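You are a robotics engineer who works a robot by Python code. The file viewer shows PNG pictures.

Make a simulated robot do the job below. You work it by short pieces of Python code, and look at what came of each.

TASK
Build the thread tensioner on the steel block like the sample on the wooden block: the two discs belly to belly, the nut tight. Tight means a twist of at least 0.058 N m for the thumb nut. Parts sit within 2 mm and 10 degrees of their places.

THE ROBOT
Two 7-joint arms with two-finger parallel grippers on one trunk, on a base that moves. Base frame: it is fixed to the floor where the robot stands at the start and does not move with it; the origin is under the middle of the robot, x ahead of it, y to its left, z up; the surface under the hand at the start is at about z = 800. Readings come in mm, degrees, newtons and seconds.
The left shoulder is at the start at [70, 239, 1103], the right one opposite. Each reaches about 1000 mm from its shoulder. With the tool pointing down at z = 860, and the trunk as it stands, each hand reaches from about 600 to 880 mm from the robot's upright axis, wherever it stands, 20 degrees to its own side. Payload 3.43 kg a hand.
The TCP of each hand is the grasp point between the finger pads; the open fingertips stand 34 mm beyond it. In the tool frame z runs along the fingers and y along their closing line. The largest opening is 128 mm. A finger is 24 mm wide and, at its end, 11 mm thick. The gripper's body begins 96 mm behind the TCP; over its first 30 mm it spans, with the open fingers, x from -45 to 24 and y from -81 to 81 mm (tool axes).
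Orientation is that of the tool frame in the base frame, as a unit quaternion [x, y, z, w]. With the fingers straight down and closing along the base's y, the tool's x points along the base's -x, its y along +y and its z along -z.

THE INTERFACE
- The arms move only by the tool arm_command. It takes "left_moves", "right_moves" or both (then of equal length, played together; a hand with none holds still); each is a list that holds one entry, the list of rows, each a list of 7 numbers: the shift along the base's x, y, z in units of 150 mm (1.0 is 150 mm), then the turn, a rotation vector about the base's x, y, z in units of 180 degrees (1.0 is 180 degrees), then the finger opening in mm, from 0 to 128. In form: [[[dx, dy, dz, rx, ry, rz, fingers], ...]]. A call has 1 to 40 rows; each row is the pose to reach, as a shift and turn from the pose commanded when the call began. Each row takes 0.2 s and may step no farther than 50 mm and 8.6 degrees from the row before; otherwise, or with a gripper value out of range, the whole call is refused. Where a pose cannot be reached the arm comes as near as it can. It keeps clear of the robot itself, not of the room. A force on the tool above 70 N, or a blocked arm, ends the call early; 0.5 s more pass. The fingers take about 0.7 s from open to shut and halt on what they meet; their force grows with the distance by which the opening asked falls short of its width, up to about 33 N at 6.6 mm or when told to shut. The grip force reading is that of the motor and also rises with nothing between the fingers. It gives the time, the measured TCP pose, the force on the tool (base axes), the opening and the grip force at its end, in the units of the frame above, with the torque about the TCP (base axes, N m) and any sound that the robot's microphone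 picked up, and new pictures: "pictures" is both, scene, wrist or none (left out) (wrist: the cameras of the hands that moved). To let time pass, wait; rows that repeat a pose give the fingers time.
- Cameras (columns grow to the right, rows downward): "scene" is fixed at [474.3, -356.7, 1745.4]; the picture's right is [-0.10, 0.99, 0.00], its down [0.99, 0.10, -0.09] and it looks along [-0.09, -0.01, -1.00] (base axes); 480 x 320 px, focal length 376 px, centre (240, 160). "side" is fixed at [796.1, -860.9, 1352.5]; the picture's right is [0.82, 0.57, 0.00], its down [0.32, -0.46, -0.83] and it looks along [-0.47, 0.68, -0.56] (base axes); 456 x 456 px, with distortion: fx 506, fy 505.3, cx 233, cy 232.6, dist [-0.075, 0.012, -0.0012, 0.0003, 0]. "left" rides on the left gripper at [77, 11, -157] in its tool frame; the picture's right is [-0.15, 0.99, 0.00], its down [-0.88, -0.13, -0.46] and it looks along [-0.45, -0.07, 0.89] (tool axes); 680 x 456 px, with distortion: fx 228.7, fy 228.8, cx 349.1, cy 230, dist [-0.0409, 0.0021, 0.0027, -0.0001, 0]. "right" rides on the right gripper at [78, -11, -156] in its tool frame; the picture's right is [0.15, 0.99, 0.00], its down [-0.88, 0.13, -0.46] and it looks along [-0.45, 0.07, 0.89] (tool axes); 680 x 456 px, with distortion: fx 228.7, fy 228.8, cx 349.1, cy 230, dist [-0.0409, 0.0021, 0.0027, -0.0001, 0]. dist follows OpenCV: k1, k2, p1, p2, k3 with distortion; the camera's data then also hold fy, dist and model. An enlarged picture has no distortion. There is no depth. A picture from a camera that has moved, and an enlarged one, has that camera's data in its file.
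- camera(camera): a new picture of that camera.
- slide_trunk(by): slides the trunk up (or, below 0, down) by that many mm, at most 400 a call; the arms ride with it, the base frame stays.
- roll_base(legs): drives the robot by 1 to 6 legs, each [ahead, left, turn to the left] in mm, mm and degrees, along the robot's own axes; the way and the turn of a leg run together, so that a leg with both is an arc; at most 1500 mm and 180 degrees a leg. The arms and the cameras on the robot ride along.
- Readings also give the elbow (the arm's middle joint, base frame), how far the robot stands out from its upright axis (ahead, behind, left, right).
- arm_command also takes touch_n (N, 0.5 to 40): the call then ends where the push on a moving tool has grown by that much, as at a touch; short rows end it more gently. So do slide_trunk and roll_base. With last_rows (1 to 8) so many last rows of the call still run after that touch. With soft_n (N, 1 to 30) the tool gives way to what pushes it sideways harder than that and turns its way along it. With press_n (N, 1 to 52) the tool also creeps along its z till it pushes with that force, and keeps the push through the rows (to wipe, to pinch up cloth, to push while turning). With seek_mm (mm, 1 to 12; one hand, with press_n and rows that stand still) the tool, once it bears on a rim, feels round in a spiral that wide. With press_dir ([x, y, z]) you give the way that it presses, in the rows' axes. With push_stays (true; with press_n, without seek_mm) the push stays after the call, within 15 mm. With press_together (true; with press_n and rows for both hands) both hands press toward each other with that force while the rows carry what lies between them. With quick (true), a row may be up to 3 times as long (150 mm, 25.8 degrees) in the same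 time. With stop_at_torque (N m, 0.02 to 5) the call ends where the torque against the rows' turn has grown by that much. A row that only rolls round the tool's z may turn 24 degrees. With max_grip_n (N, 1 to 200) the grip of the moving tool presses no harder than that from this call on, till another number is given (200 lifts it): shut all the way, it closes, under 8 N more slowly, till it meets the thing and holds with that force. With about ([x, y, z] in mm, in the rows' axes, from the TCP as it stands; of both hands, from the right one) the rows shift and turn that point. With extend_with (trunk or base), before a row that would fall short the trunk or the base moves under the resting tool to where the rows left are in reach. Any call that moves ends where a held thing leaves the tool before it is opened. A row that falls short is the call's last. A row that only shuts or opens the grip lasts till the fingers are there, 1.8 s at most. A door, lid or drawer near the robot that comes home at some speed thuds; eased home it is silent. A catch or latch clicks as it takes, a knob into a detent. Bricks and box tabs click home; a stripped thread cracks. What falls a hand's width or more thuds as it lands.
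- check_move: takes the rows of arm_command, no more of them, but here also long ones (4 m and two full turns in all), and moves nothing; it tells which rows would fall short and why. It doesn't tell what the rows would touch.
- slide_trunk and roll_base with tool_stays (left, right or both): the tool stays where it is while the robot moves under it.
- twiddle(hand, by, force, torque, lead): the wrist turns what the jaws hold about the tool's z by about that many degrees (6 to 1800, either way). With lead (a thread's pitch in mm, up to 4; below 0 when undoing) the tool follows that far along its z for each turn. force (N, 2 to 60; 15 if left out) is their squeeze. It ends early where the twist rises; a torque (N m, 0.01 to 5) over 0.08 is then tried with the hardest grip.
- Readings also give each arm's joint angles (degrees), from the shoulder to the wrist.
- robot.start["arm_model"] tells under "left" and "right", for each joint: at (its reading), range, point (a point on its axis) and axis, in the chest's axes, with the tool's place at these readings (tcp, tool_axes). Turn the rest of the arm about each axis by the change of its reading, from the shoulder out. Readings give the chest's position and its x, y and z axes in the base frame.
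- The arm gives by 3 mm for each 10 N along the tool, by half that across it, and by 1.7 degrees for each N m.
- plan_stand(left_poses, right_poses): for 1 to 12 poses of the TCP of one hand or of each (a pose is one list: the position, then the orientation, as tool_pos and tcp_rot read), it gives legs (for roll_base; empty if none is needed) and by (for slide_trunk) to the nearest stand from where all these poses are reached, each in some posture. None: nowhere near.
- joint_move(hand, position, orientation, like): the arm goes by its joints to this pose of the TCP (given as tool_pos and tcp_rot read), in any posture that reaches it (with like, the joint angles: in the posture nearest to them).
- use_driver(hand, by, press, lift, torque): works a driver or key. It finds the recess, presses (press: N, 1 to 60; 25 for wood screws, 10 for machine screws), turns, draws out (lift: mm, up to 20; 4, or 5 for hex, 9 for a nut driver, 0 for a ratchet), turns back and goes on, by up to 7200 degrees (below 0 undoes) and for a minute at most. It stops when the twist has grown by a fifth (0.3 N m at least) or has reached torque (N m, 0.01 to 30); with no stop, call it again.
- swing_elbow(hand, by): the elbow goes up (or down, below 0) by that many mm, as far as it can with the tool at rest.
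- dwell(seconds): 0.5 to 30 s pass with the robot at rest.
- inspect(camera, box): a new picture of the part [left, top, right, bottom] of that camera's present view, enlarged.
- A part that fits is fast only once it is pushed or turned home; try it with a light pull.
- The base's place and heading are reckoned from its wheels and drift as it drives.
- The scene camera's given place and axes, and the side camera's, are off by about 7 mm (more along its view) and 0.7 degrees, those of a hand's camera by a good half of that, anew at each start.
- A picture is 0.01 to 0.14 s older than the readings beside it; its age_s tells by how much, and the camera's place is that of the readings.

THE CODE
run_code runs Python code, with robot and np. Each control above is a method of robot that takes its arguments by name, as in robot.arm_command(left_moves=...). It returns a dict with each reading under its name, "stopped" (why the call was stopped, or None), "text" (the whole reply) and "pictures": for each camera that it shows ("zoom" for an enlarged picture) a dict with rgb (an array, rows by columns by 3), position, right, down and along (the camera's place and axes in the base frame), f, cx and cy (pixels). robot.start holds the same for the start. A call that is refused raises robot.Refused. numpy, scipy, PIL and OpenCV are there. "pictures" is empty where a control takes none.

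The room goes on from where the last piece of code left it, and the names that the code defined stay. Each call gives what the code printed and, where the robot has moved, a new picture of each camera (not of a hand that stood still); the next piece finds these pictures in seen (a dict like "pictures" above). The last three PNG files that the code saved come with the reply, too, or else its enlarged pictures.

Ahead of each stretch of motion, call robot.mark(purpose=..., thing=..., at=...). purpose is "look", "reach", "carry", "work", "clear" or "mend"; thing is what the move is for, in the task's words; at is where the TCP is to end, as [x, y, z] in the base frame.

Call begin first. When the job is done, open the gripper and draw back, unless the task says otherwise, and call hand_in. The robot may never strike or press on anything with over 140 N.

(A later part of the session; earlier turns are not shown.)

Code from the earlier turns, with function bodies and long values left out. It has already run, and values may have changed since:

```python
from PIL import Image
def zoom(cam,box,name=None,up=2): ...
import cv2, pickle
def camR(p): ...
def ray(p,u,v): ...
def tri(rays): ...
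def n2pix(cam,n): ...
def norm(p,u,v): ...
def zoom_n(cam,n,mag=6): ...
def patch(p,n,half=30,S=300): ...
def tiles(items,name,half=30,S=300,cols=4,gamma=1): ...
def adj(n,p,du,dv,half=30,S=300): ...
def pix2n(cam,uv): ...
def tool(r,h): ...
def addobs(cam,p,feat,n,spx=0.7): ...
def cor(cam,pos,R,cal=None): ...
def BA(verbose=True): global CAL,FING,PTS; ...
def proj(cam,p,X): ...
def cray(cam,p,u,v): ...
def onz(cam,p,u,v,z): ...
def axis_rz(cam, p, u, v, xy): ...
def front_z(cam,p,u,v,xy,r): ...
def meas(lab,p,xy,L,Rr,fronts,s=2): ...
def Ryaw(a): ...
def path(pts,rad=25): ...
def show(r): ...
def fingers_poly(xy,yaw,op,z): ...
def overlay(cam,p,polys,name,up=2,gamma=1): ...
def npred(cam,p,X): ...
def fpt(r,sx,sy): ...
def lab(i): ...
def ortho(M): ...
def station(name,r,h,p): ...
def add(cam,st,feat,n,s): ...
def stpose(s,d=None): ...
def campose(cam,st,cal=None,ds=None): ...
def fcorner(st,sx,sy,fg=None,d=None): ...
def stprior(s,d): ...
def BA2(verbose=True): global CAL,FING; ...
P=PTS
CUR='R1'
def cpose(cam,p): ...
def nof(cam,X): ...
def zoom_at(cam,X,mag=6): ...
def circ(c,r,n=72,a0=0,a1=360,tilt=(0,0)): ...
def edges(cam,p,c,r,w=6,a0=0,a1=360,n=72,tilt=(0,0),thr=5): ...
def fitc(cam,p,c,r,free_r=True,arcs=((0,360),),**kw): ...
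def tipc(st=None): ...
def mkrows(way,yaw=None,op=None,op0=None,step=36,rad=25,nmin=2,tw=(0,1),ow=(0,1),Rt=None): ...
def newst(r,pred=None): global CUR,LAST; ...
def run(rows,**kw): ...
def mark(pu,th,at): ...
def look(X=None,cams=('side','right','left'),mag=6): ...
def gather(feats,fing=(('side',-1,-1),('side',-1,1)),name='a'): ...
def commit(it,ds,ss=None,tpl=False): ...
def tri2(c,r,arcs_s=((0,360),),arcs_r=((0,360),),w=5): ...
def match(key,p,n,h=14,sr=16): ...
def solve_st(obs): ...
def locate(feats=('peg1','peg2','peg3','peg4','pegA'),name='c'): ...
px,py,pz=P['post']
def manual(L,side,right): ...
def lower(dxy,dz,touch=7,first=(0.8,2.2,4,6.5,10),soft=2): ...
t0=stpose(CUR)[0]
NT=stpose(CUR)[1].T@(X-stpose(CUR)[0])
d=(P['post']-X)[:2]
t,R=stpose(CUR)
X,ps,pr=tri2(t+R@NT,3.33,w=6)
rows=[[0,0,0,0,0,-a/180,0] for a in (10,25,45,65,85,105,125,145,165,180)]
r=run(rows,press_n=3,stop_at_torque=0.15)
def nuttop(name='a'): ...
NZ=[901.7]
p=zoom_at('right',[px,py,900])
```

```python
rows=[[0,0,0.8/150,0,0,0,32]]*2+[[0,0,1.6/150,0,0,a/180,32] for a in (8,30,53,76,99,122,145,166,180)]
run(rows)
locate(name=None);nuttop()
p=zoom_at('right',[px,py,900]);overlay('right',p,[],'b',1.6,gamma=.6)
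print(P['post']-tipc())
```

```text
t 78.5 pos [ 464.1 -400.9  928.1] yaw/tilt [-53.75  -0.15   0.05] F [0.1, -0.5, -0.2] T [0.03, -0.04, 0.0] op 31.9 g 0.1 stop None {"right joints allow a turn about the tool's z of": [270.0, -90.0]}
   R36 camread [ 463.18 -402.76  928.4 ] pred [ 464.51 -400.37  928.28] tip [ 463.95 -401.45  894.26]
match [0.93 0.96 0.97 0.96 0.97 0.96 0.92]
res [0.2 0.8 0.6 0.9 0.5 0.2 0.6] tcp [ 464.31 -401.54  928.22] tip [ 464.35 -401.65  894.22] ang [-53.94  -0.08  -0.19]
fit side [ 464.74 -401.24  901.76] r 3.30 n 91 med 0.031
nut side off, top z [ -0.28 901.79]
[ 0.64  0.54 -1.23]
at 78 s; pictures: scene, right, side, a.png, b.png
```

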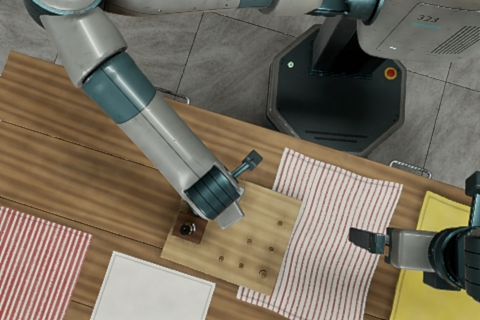

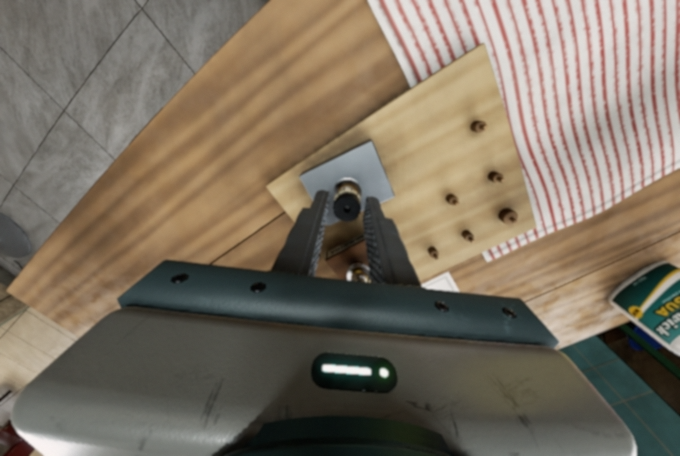

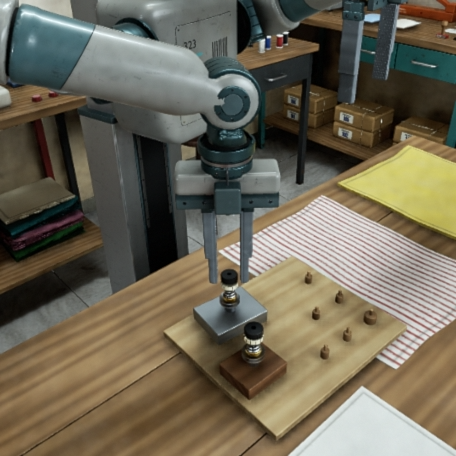

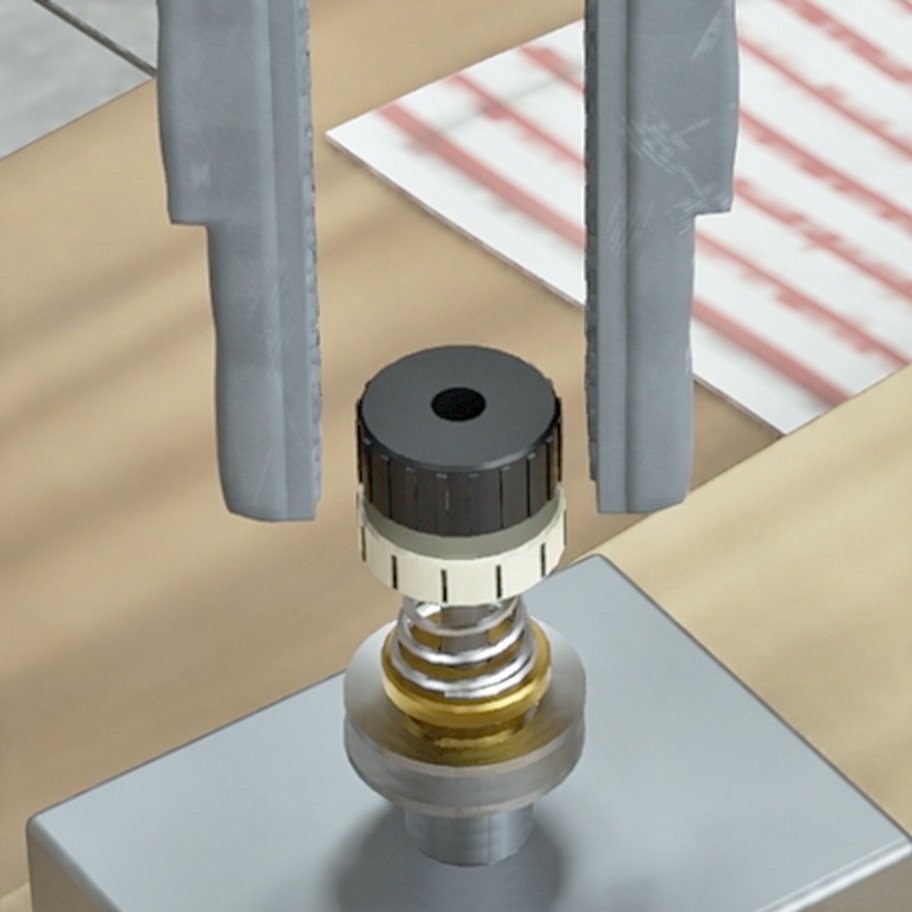

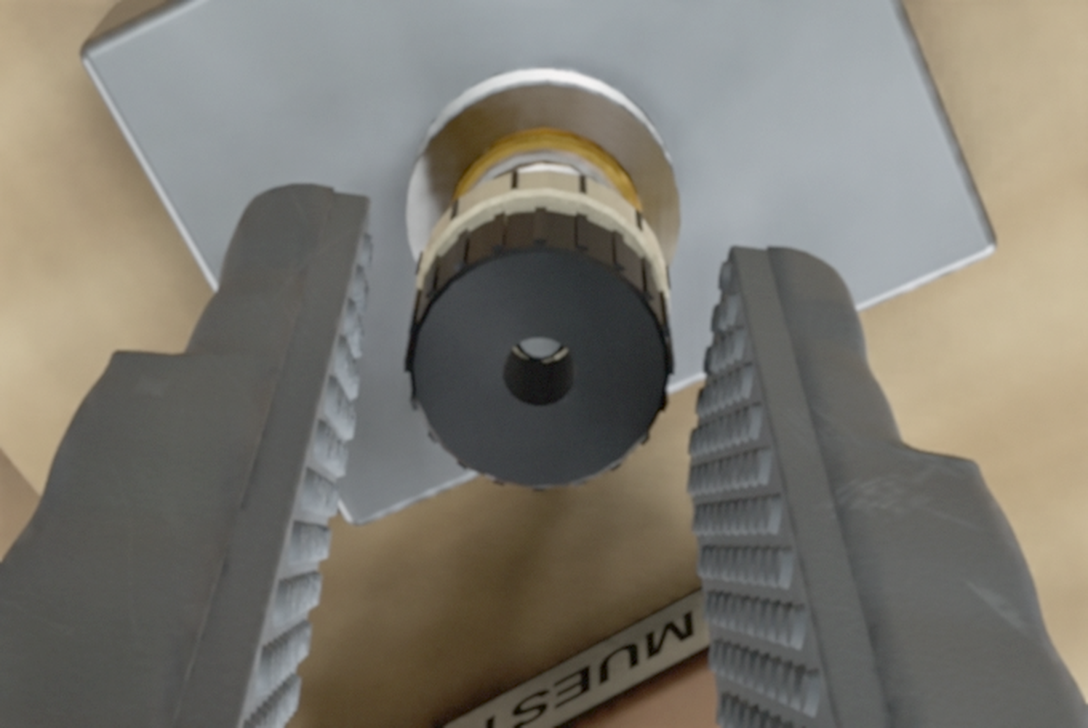

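```python
r=robot.twiddle(hand='right',by=720,force=10,torque=0.08,lead=1.0)
newst(r);print(r['text'])
NZ.append(899.9);nuttop()
p=zoom_at('right',[px,py,900]);overlay('right',p,[],'b',1.6,gamma=.6)
```

```text
t 107.3 pos [ 464.5 -399.5  925.4] yaw/tilt [126.25   0.46   0.1 ] F [-0.2, 0.2, 0.0] T [-0.02, -0.02, 0.01] op 36.6 g 0.1 stop None {'left_mean force': [0.09, 0.27, 0.43], 'right_mean force': [0.01, 0.26, 0.04], 'fingers rolled': 720.0, 'strokes': 5}
   R37 camread [ 464.91 -401.08  925.24] pred None tip [ 464.45 -400.24  891.32]
time: 107.3
left_tool_pos: [515.5, -95.1, 1128.5]
left_tcp_rot: [-0.001, 1.0, 0.002, 0.0]
left_ft_force: [-0.2, 0.1, 0.1]
left_mean force: [0.09, 0.27, 0.43]
left_wrist_torque: [-0.02, -0.02, 0.02]
left_opening: 127.7
left_grip_force: 0.1
left_joint angles: [114.5, 3.0, -80.5, 84.7, -66.2, 102.1, -93.6]
left_elbow: [454.8, 228.8, 1283.5]
right_tool_pos: [464.5, -399.5, 925.4]
right_tcp_rot: [0.892, -0.452, -0.004, 0.001]
right_ft_force: [-0.2, 0.2, 0.0]
right_mean force: [0.01, 0.26, 0.04]
right_wrist_torque: [-0.02, -0.02, 0.01]
right_opening: 36.6
right_grip_force: 0.1
right_joint angles: [-24.6, 138.7, 4.3, 123.5, -59.7, 47.0, 88.2]
right_elbow: [234.2, -520.2, 1381.2]
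trunk travel left (down, up): [-582.0, 358.0]
robot x, y, heading: [-0.6, -3.2, 0.2]
stands out: [569.0, 299.0, 307.0, 608.0]
chest position: [4.9, -1.3, 1099.5]
chest axes: [[1.0, 0.0001, -0.0038], [-0.0001, 1.0, 0.0012], [0.0038, -0.0012, 1.0]]
fingers rolled: 720.0
strokes: 5
fit side [ 464.76 -401.36  899.9 ] r 3.32 n 91 med 0.020
nut side off, top z [ -0.34 899.84]
at 107 s; pictures: scene, right, side, a.png, b.png
```

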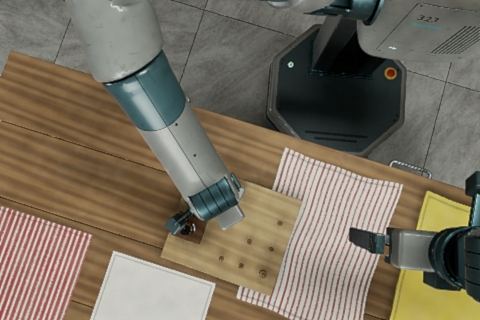

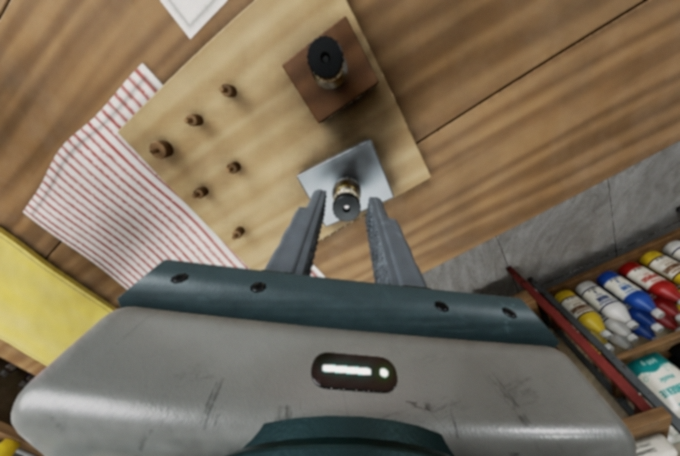

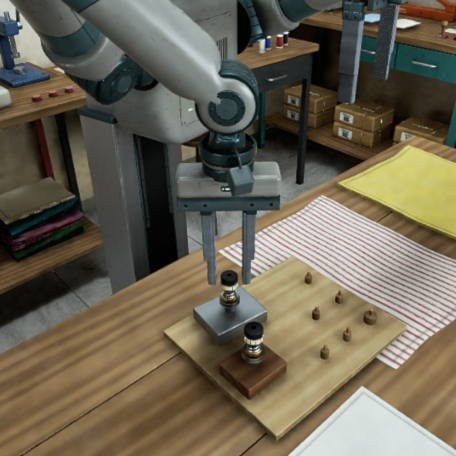

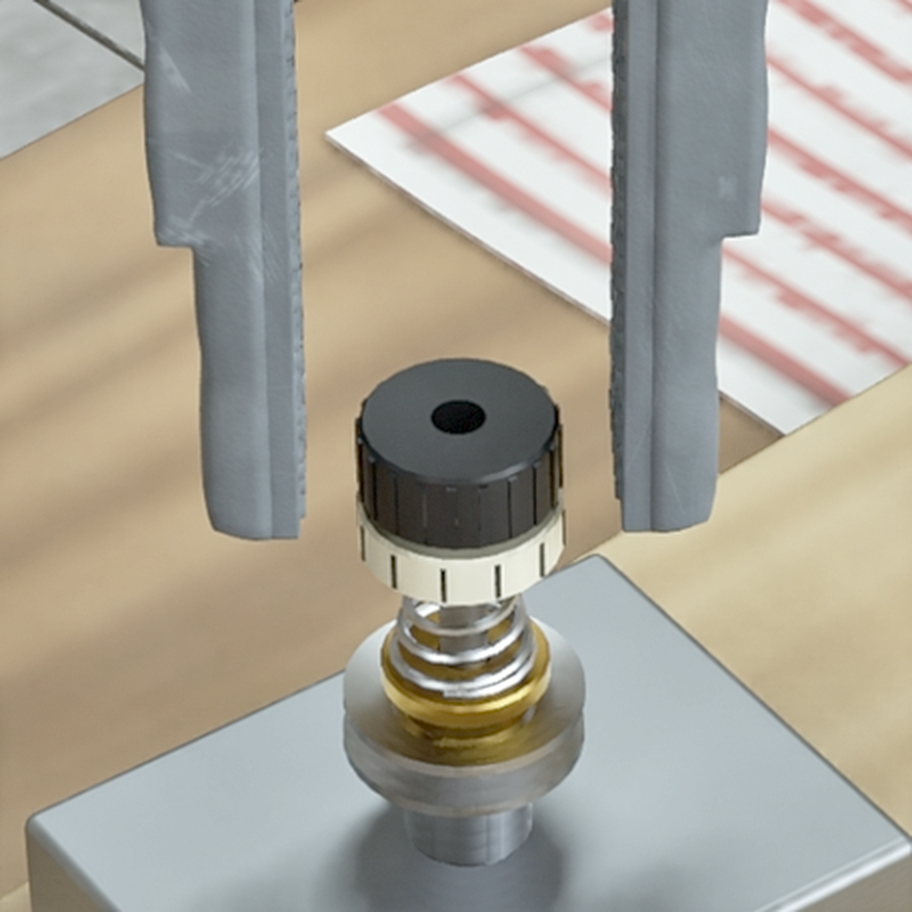

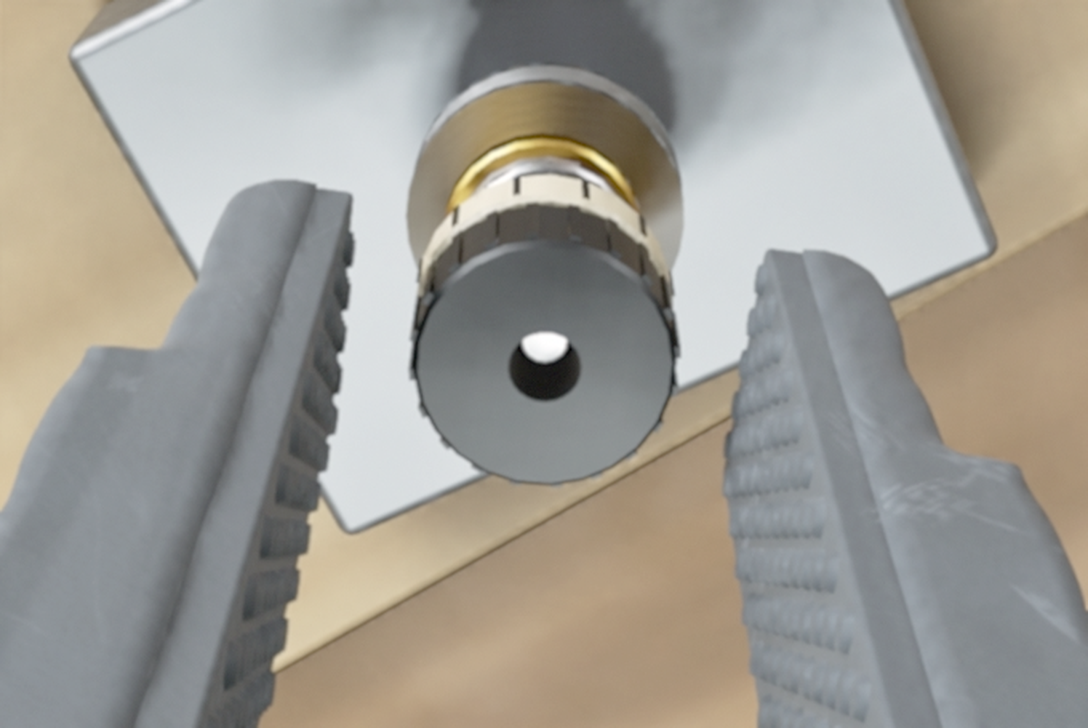

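```python
r=robot.twiddle(hand='right',by=600,force=10,torque=0.08,lead=1.0)
newst(r);print(r['text'])
NZ.append(899.0);nuttop()
p=zoom_at('right',[px,py,900]);overlay('right',p,[],'b',1.6,gamma=.6)
```

```text
t 138.8 pos [ 463.5 -399.9  924.2] yaw/tilt [149.5   0.7   0.9] F [-0.4, 0.6, -0.1] T [0.03, -0.01, 0.02] op 36.5 g 0.0 stop the twist at the wrist rose to the torque asked for {'left_mean force': [-0.33, 0.33, -0.35], 'right_mean force': [-0.32, -0.06, 0.71], 'fingers rolled': 558.0, 'strokes': 5}
   R38 camread [ 464.36 -401.28  924.75] pred None tip [ 463.54 -400.07  890.48]
time: 138.8
left_tool_pos: [513.2, -96.3, 1130.6]
left_tcp_rot: [-0.001, 1.0, 0.002, 0.0]
left_ft_force: [-0.4, 0.8, 0.4]
left_mean force: [-0.33, 0.33, -0.35]
left_wrist_torque: [-0.01, 0.04, -0.01]
left_opening: 127.7
left_grip_force: 0.1
left_joint angles: [114.5, 3.0, -80.5, 84.7, -66.2, 102.1, -93.6]
left_elbow: [454.8, 228.8, 1283.5]
right_tool_pos: [463.5, -399.9, 924.2]
right_tcp_rot: [0.965, -0.263, -0.008, -0.006]
right_ft_force: [-0.4, 0.6, -0.1]
right_mean force: [-0.32, -0.06, 0.71]
right_wrist_torque: [0.03, -0.01, 0.02]
right_opening: 36.5
right_grip_force: 0.0
right_joint angles: [-25.6, 132.3, 9.9, 123.1, -64.0, 53.6, 68.2]
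right_elbow: [224.5, -552.3, 1351.0]
trunk travel left (down, up): [-582.0, 358.0]
robot x, y, heading: [-0.6, -3.2, 0.2]
stands out: [569.0, 299.0, 306.0, 643.0]
chest position: [4.3, -2.6, 1101.0]
chest axes: [[1.0, 0.0, -0.0037], [0.0, 1.0, 0.0018], [0.0037, -0.0018, 1.0]]
fingers rolled: 558.0
strokes: 5
stopped: the twist at the wrist rose to the torque asked for
fit side [ 465.33 -401.97  899.  ] r 3.29 n 91 med 0.030
nut side off, top z [ -0.24 898.27]
at 139 s; pictures: scene, right, side, a.png, b.png
```

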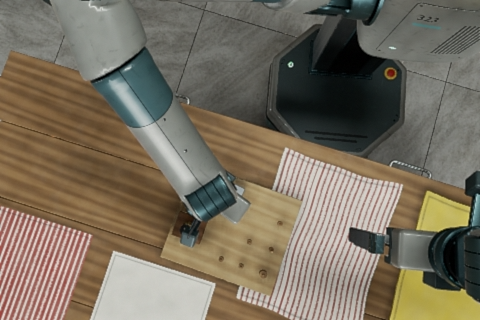

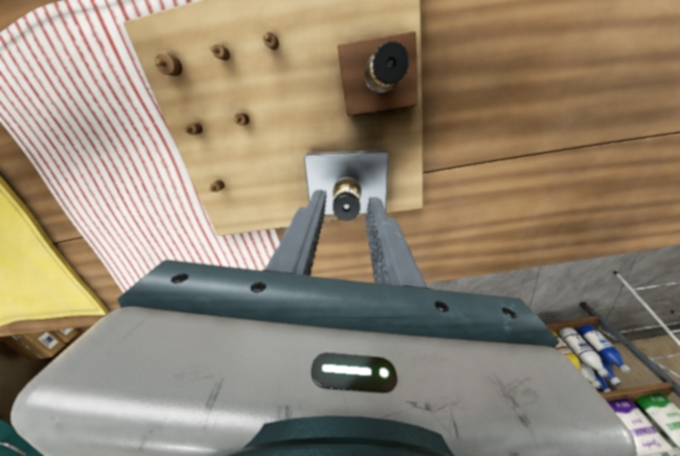

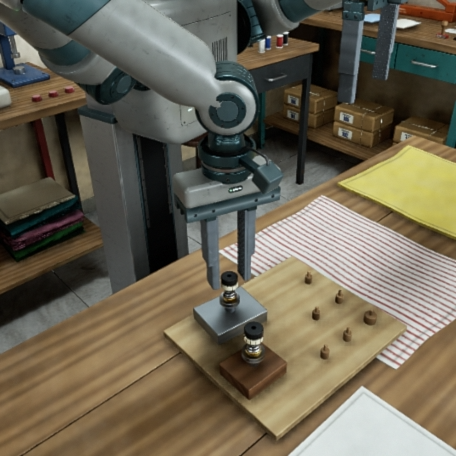

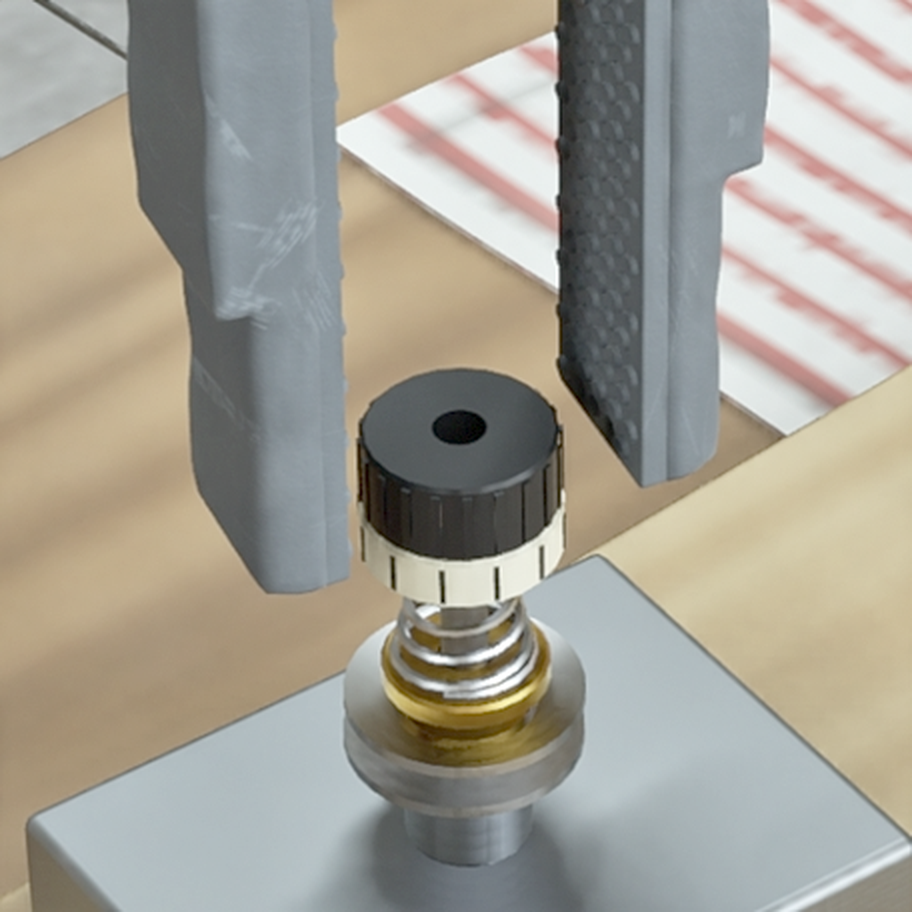

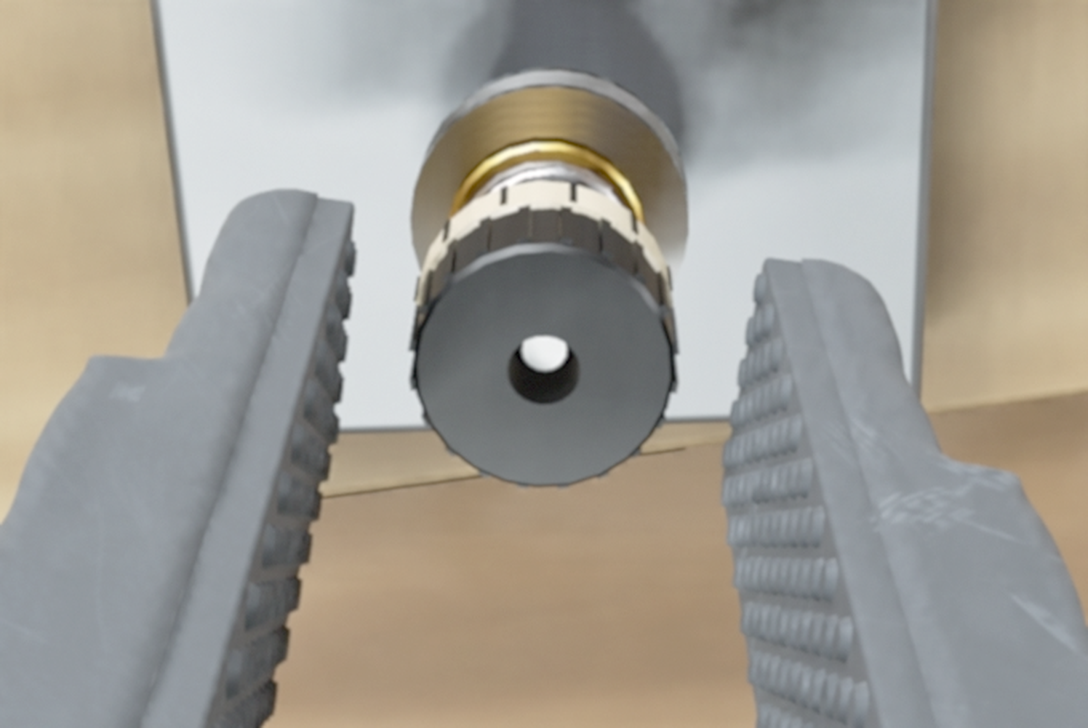

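```python
print(robot.camera(camera='side').keys())
run([[0,0,0,0,0,0,0]],max_grip_n=10)
ax=stpose(CUR)[1][:,2]
rows=[[0,0,0]+[float(v) for v in ax*a/180]+[0] for a in (1,2,3,4,5,6)]
r=run(rows,stop_at_torque=0.11)
T=[r['right_wrist_torque'][2]]
for i in range(3): T.append(robot.dwell(seconds=0.5)['right_wrist_torque'][2])
print(T,np.mean(T))
nuttop()
```

```text
dict_keys(['stopped', 'text', 'taken', 'pictures'])
t 140.2 pos [ 463.4 -399.6  924.2] yaw/tilt [149.51   0.68   0.54] F [0.4, -0.4, 0.1] T [0.03, -0.05, -0.01] op 23.3 g 8.8 stop None {'left_mean force': [-0.19, 0.17, -0.26], 'right_mean force': [0.24, 0.05, 0.2], "right joints allow a turn about the tool's z of": [110.0, -250.0]}
   R39 camread [ 464.38 -400.53  923.39] pred [ 463.93 -400.59  924.47] tip [ 463.49 -399.84  890.03]
t 141.2 pos [ 463.2 -399.6  924.3] yaw/tilt [148.53   0.7    0.91] F [0.6, 0.4, 0.2] T [-0.02, -0.01, -0.1] op 23.4 g 9.3 stop stopped in row 3 (right hand): the torque grew by the amount asked; the commanded pose is now the measured one {"right joints allow a turn about the tool's z of": [110.0, -250.0], 'stopped in row 3 (right hand)': 'the torque grew by the amount asked; the commanded pose is now the measured one'}
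   R40 camread [ 465.53 -401.53  923.51] pred None tip [ 463.94 -400.04  889.91]
[-0.1, -0.05, -0.04, -0.07] -0.065
fit side [ 464.77 -401.27  898.27] r 3.32 n 91 med 0.024
nut side off, top z [ -0.28 898.27]
at 143 s; pictures: scene, right, side, a.png
```

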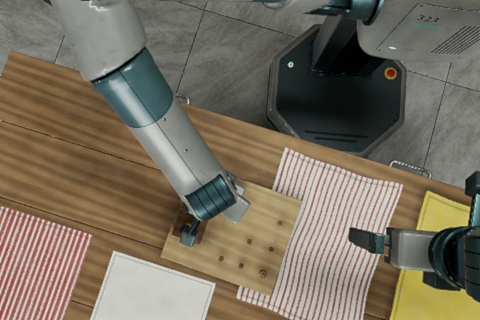

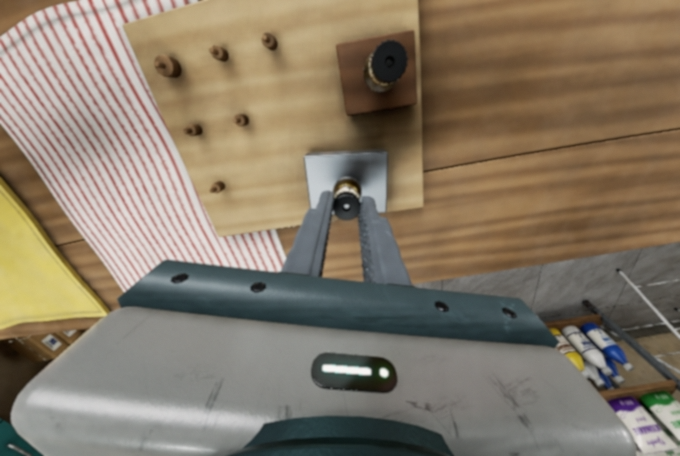

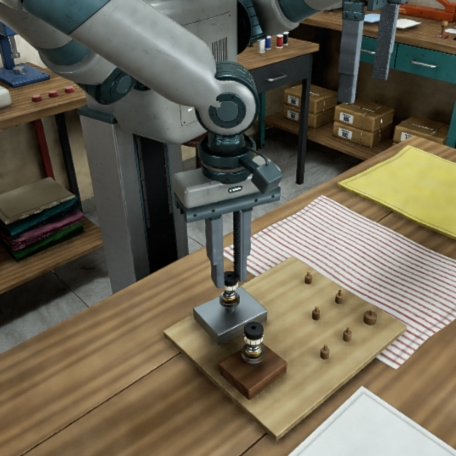

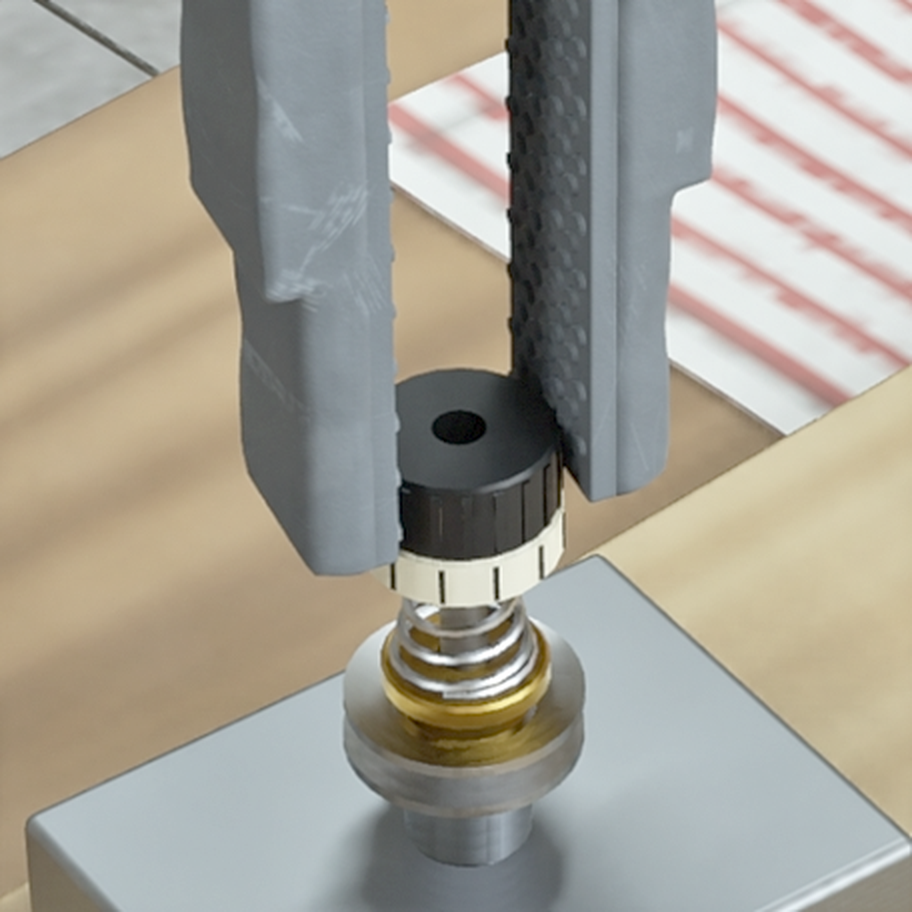

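```python
rows=[[0,0,0]+[float(v) for v in ax*a/180]+[0] for a in (0.5,1.0,1.4)]
r=run(rows)
T=[r['right_wrist_torque'][2]]
for i in range(2): T.append(robot.dwell(seconds=0.5)['right_wrist_torque'][2])
print(T,np.mean(T))
nuttop()
```

```text
t 144.1 pos [ 463.  -399.4  924.4] yaw/tilt [147.22   0.78   0.59] F [0.5, 0.0, -0.7] T [0.07, 0.0, 0.03] op 23.1 g 8.7 stop None {"right joints allow a turn about the tool's z of": [110.0, -250.0]}
   R41 camread [ 464.12 -402.33  923.96] pred [ 464.36 -400.56  923.9 ] tip [ 463.39 -400.37  890.09]
[0.03, 0.02, 0.03] 0.02666666666666667
fit side [ 464.75 -401.31  898.27] r 3.31 n 91 med 0.030
nut side off, top z [ -0.31 898.25]
at 145 s; pictures: scene, side, a.png
```

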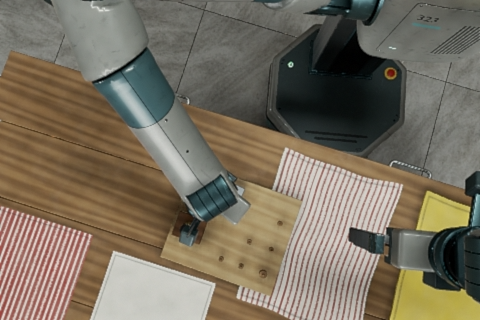

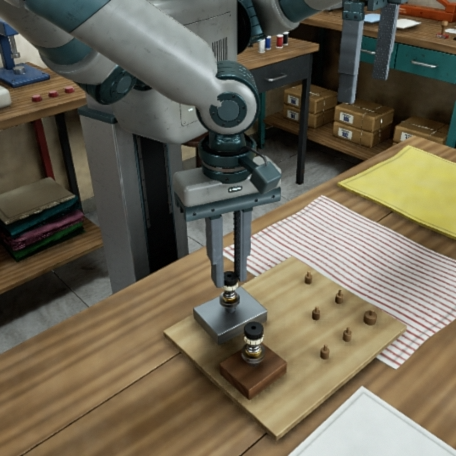

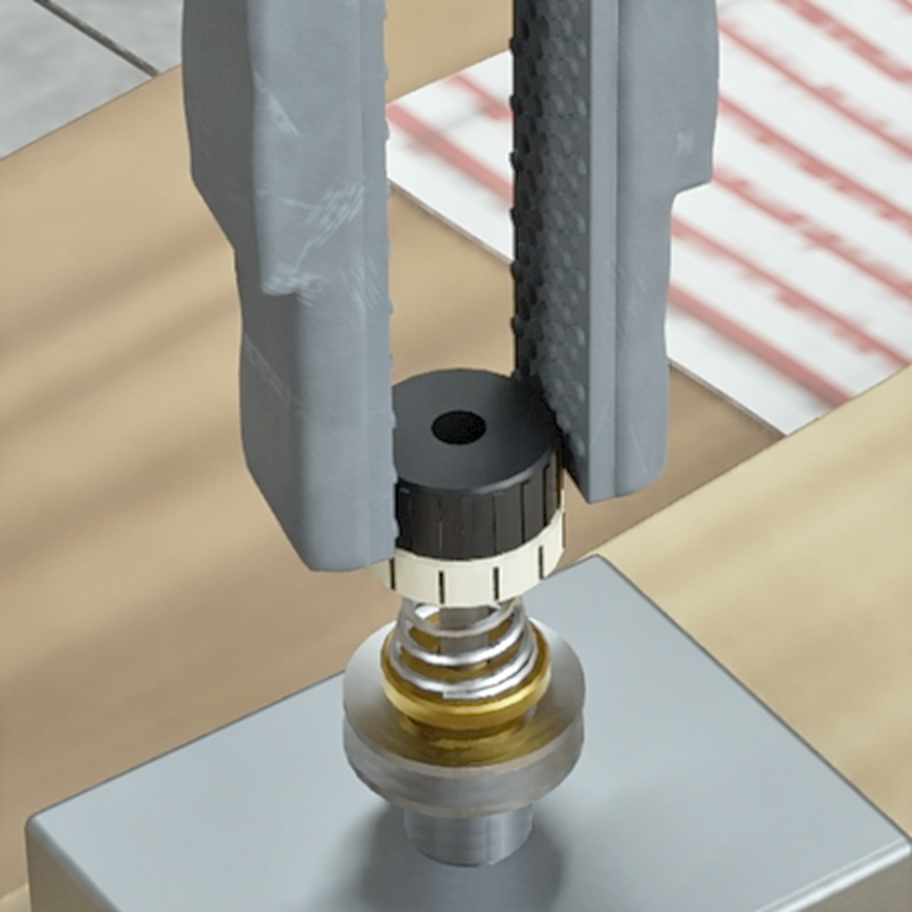

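```python
import glob,os
fs=sorted(glob.glob('**/*zoom*.png',recursive=True),key=os.path.getmtime)[-6:];print(fs)
ims=[np.array(Image.open(f).convert('RGB')) for f in fs];ims=[(f,i) for f,i in zip(fs,ims) if i.shape[1]==456]
out=[]
for f,i in ims[-3:]:
    c=(255*(i[235:305,170:290]/255.)**.5).astype(np.uint8);c=cv2.resize(c,None,fx=8,fy=4,interpolation=cv2.INTER_CUBIC);out.append(c)
o=np.vstack(out)
for x in range(0,960,80): o[::6,x]=[255,0,0]
Image.fromarray(o).save('a.png')
```

```text
['pics/178_zoom.png', 'pics/341_zoom.png', 'pics/394_zoom.png', 'pics/086_zoom.png', 'pics/294_zoom.png', 'pics/031_zoom.png']
at 145 s; pictures: a.png
```

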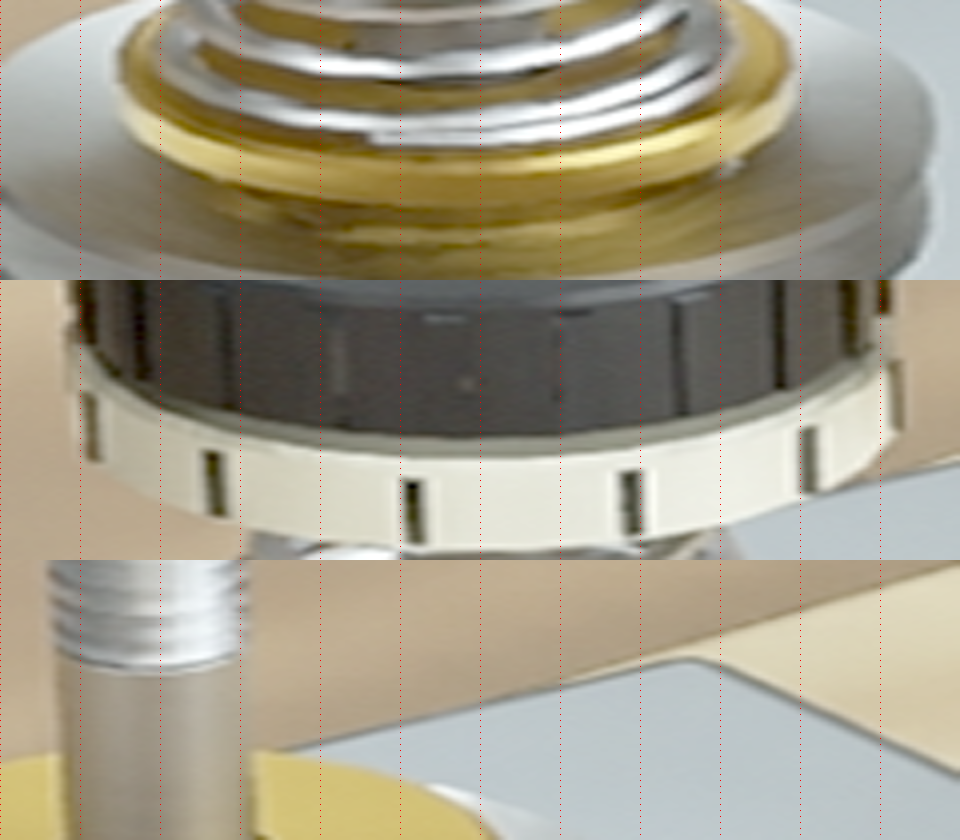

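```python
def ribs(n=3):
    fs=sorted(glob.glob('pics/*zoom*.png'))[-10:]
    ims=[(f,np.array(Image.open(f).convert('RGB'))) for f in fs];ims=[(f,i) for f,i in ims if i.shape[1]==456][-n:];print([f for f,i in ims])
    out=[]
    for f,i in ims:
        c=(255*(i[235:305,170:290]/255.)**.5).astype(np.uint8);c=cv2.resize(c,None,fx=8,fy=4,interpolation=cv2.INTER_CUBIC);out.append(c)
    o=np.vstack(out)
    for x in range(0,960,80): o[::6,x]=[255,0,0]
    Image.fromarray(o).save('a.png')
ribs()
```

```text
['pics/399_zoom.png', 'pics/410_zoom.png', 'pics/416_zoom.png']
at 145 s; pictures: a.png
```

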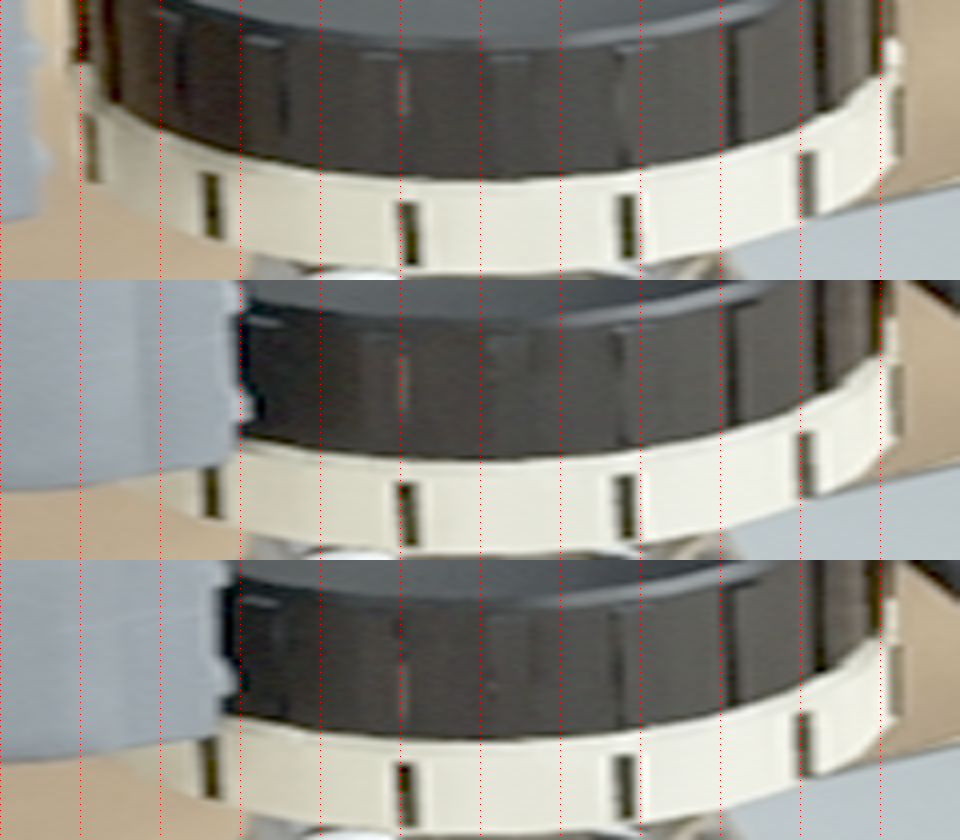

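```python
t0=stpose(CUR)[0]
end=[t0[0]-45,t0[1]-15,1050]
mark('clear','thumb nut',end)
rows=[[0,0,0,0,0,0,45]]+mkrows([t0+[0,0,65],end],None,70,45,step=30,rad=25)
print(robot.check_move(right_moves=[rows])['text'])
run(rows,max_grip_n=200)
nuttop('c')
pa=zoom_at('side',[px,py,872]);pb=zoom_at('side',np.r_[P['snut'][:2],872])
im=Image.fromarray(np.hstack([pa['rgb'][60:400,100:356],pb['rgb'][60:400,100:356]]));im.resize((1280,850),Image.LANCZOS).save('a.png')
pl=zoom_at('left',[508,-435,870]);overlay('left',pl,[],'b',1.8)
fitc('side',pb,P['snut'],3.3);print(P['snut'])
```

```text
every row is in reach
t 147.6 pos [ 418.  -417.7 1050.2] yaw/tilt [147.22   0.43   0.96] F [0.3, 0.3, -0.3] T [-0.02, 0.0, -0.02] op 70.2 g 0.0 stop None {"right joints allow a turn about the tool's z of": [120.0, -250.0]}
   R42 camread [ 419.73 -417.12 1051.05] pred [ 418.83 -415.76 1050.  ] tip [ 418.55 -416.35 1016.42]
fit side [ 464.85 -401.31  898.25] r 3.30 n 91 med 0.027
nut side off, top z [ -0.24 898.18]
fit side [ 551.03 -470.02  899.21] r 3.30 n 91 med 0.025
[ 551.05 -469.84  899.21]
at 148 s; pictures: scene, right, side, c.png, a.png, b.png
```

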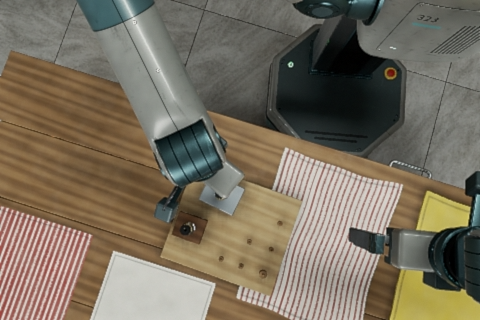

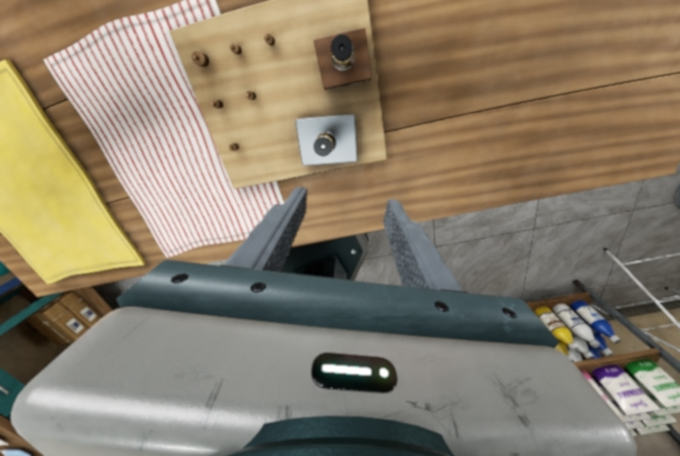

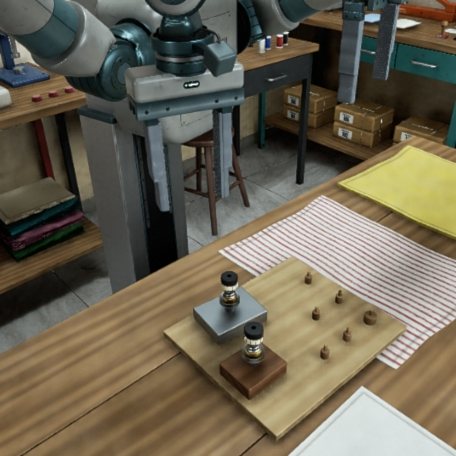

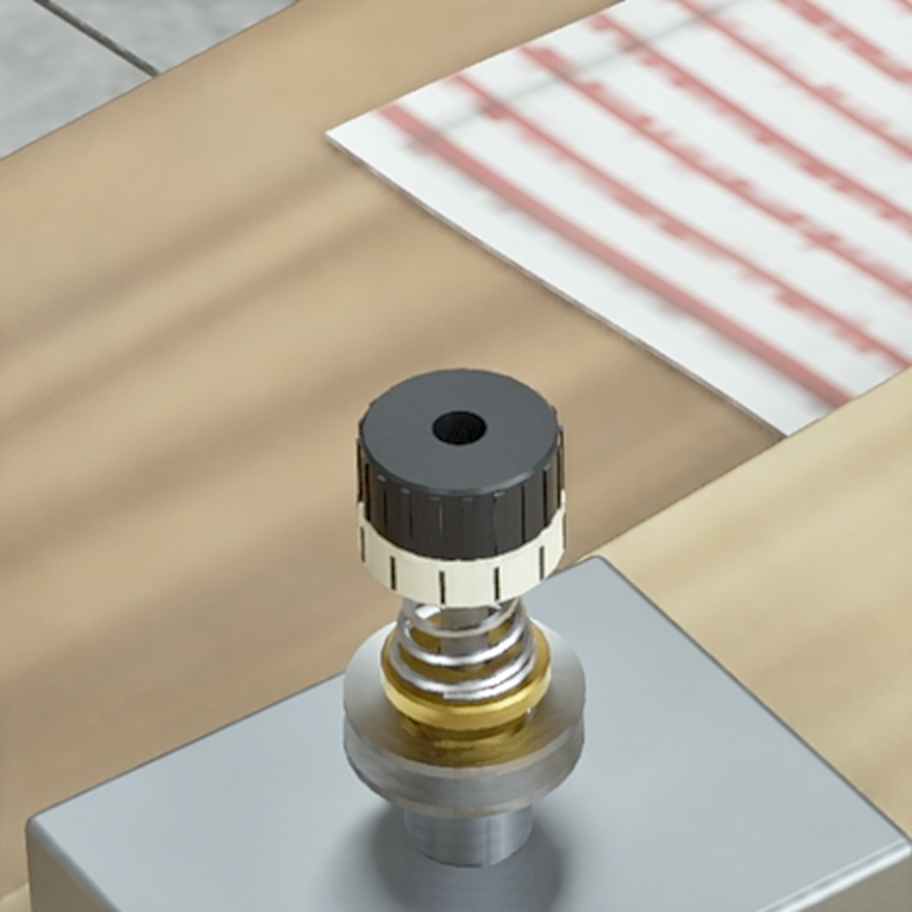

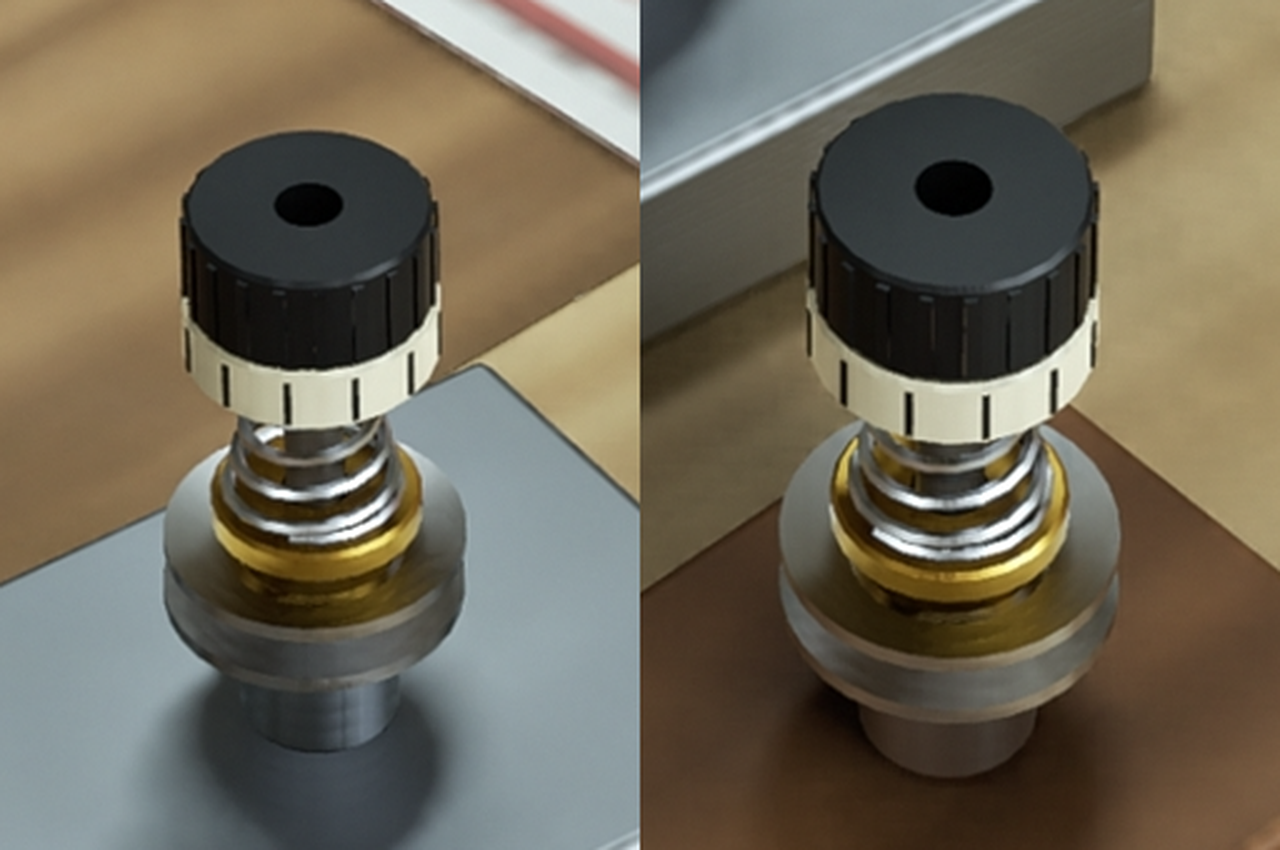

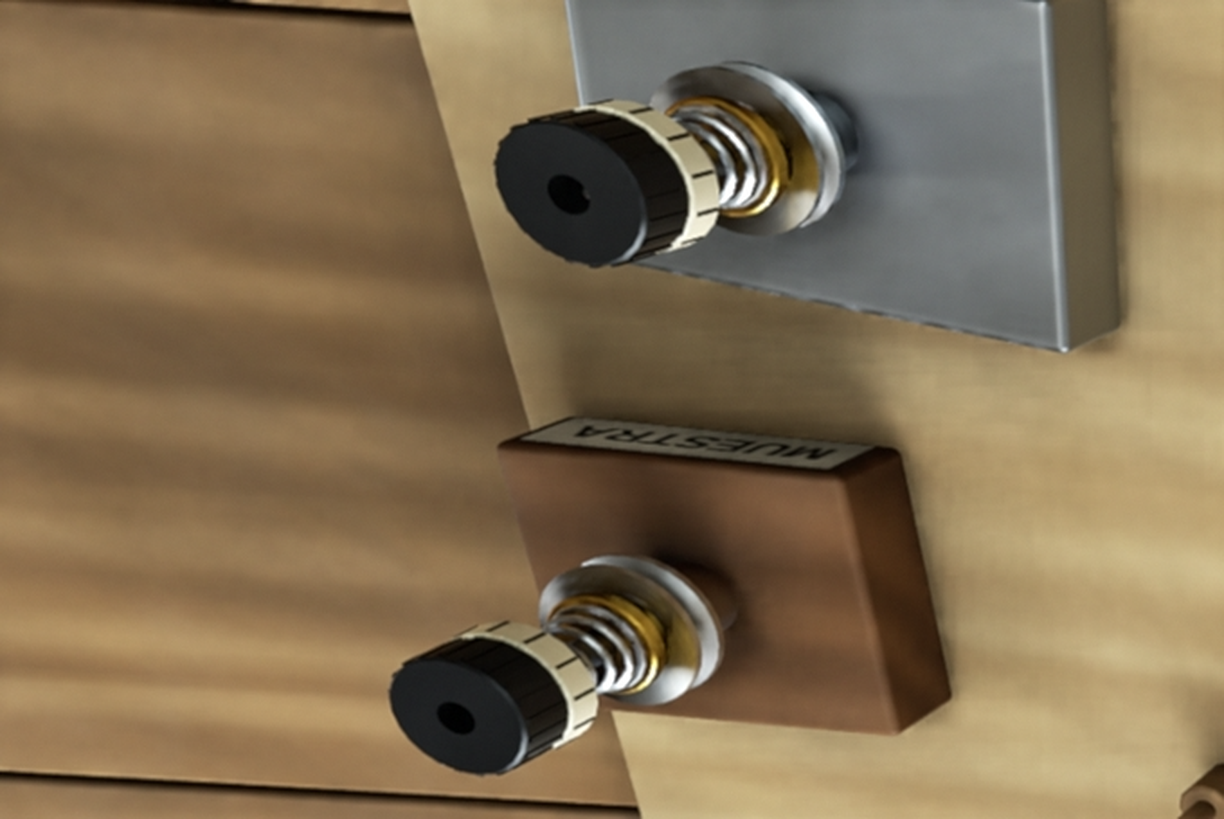

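Request:
hand_in()

```text
Handed in.
```

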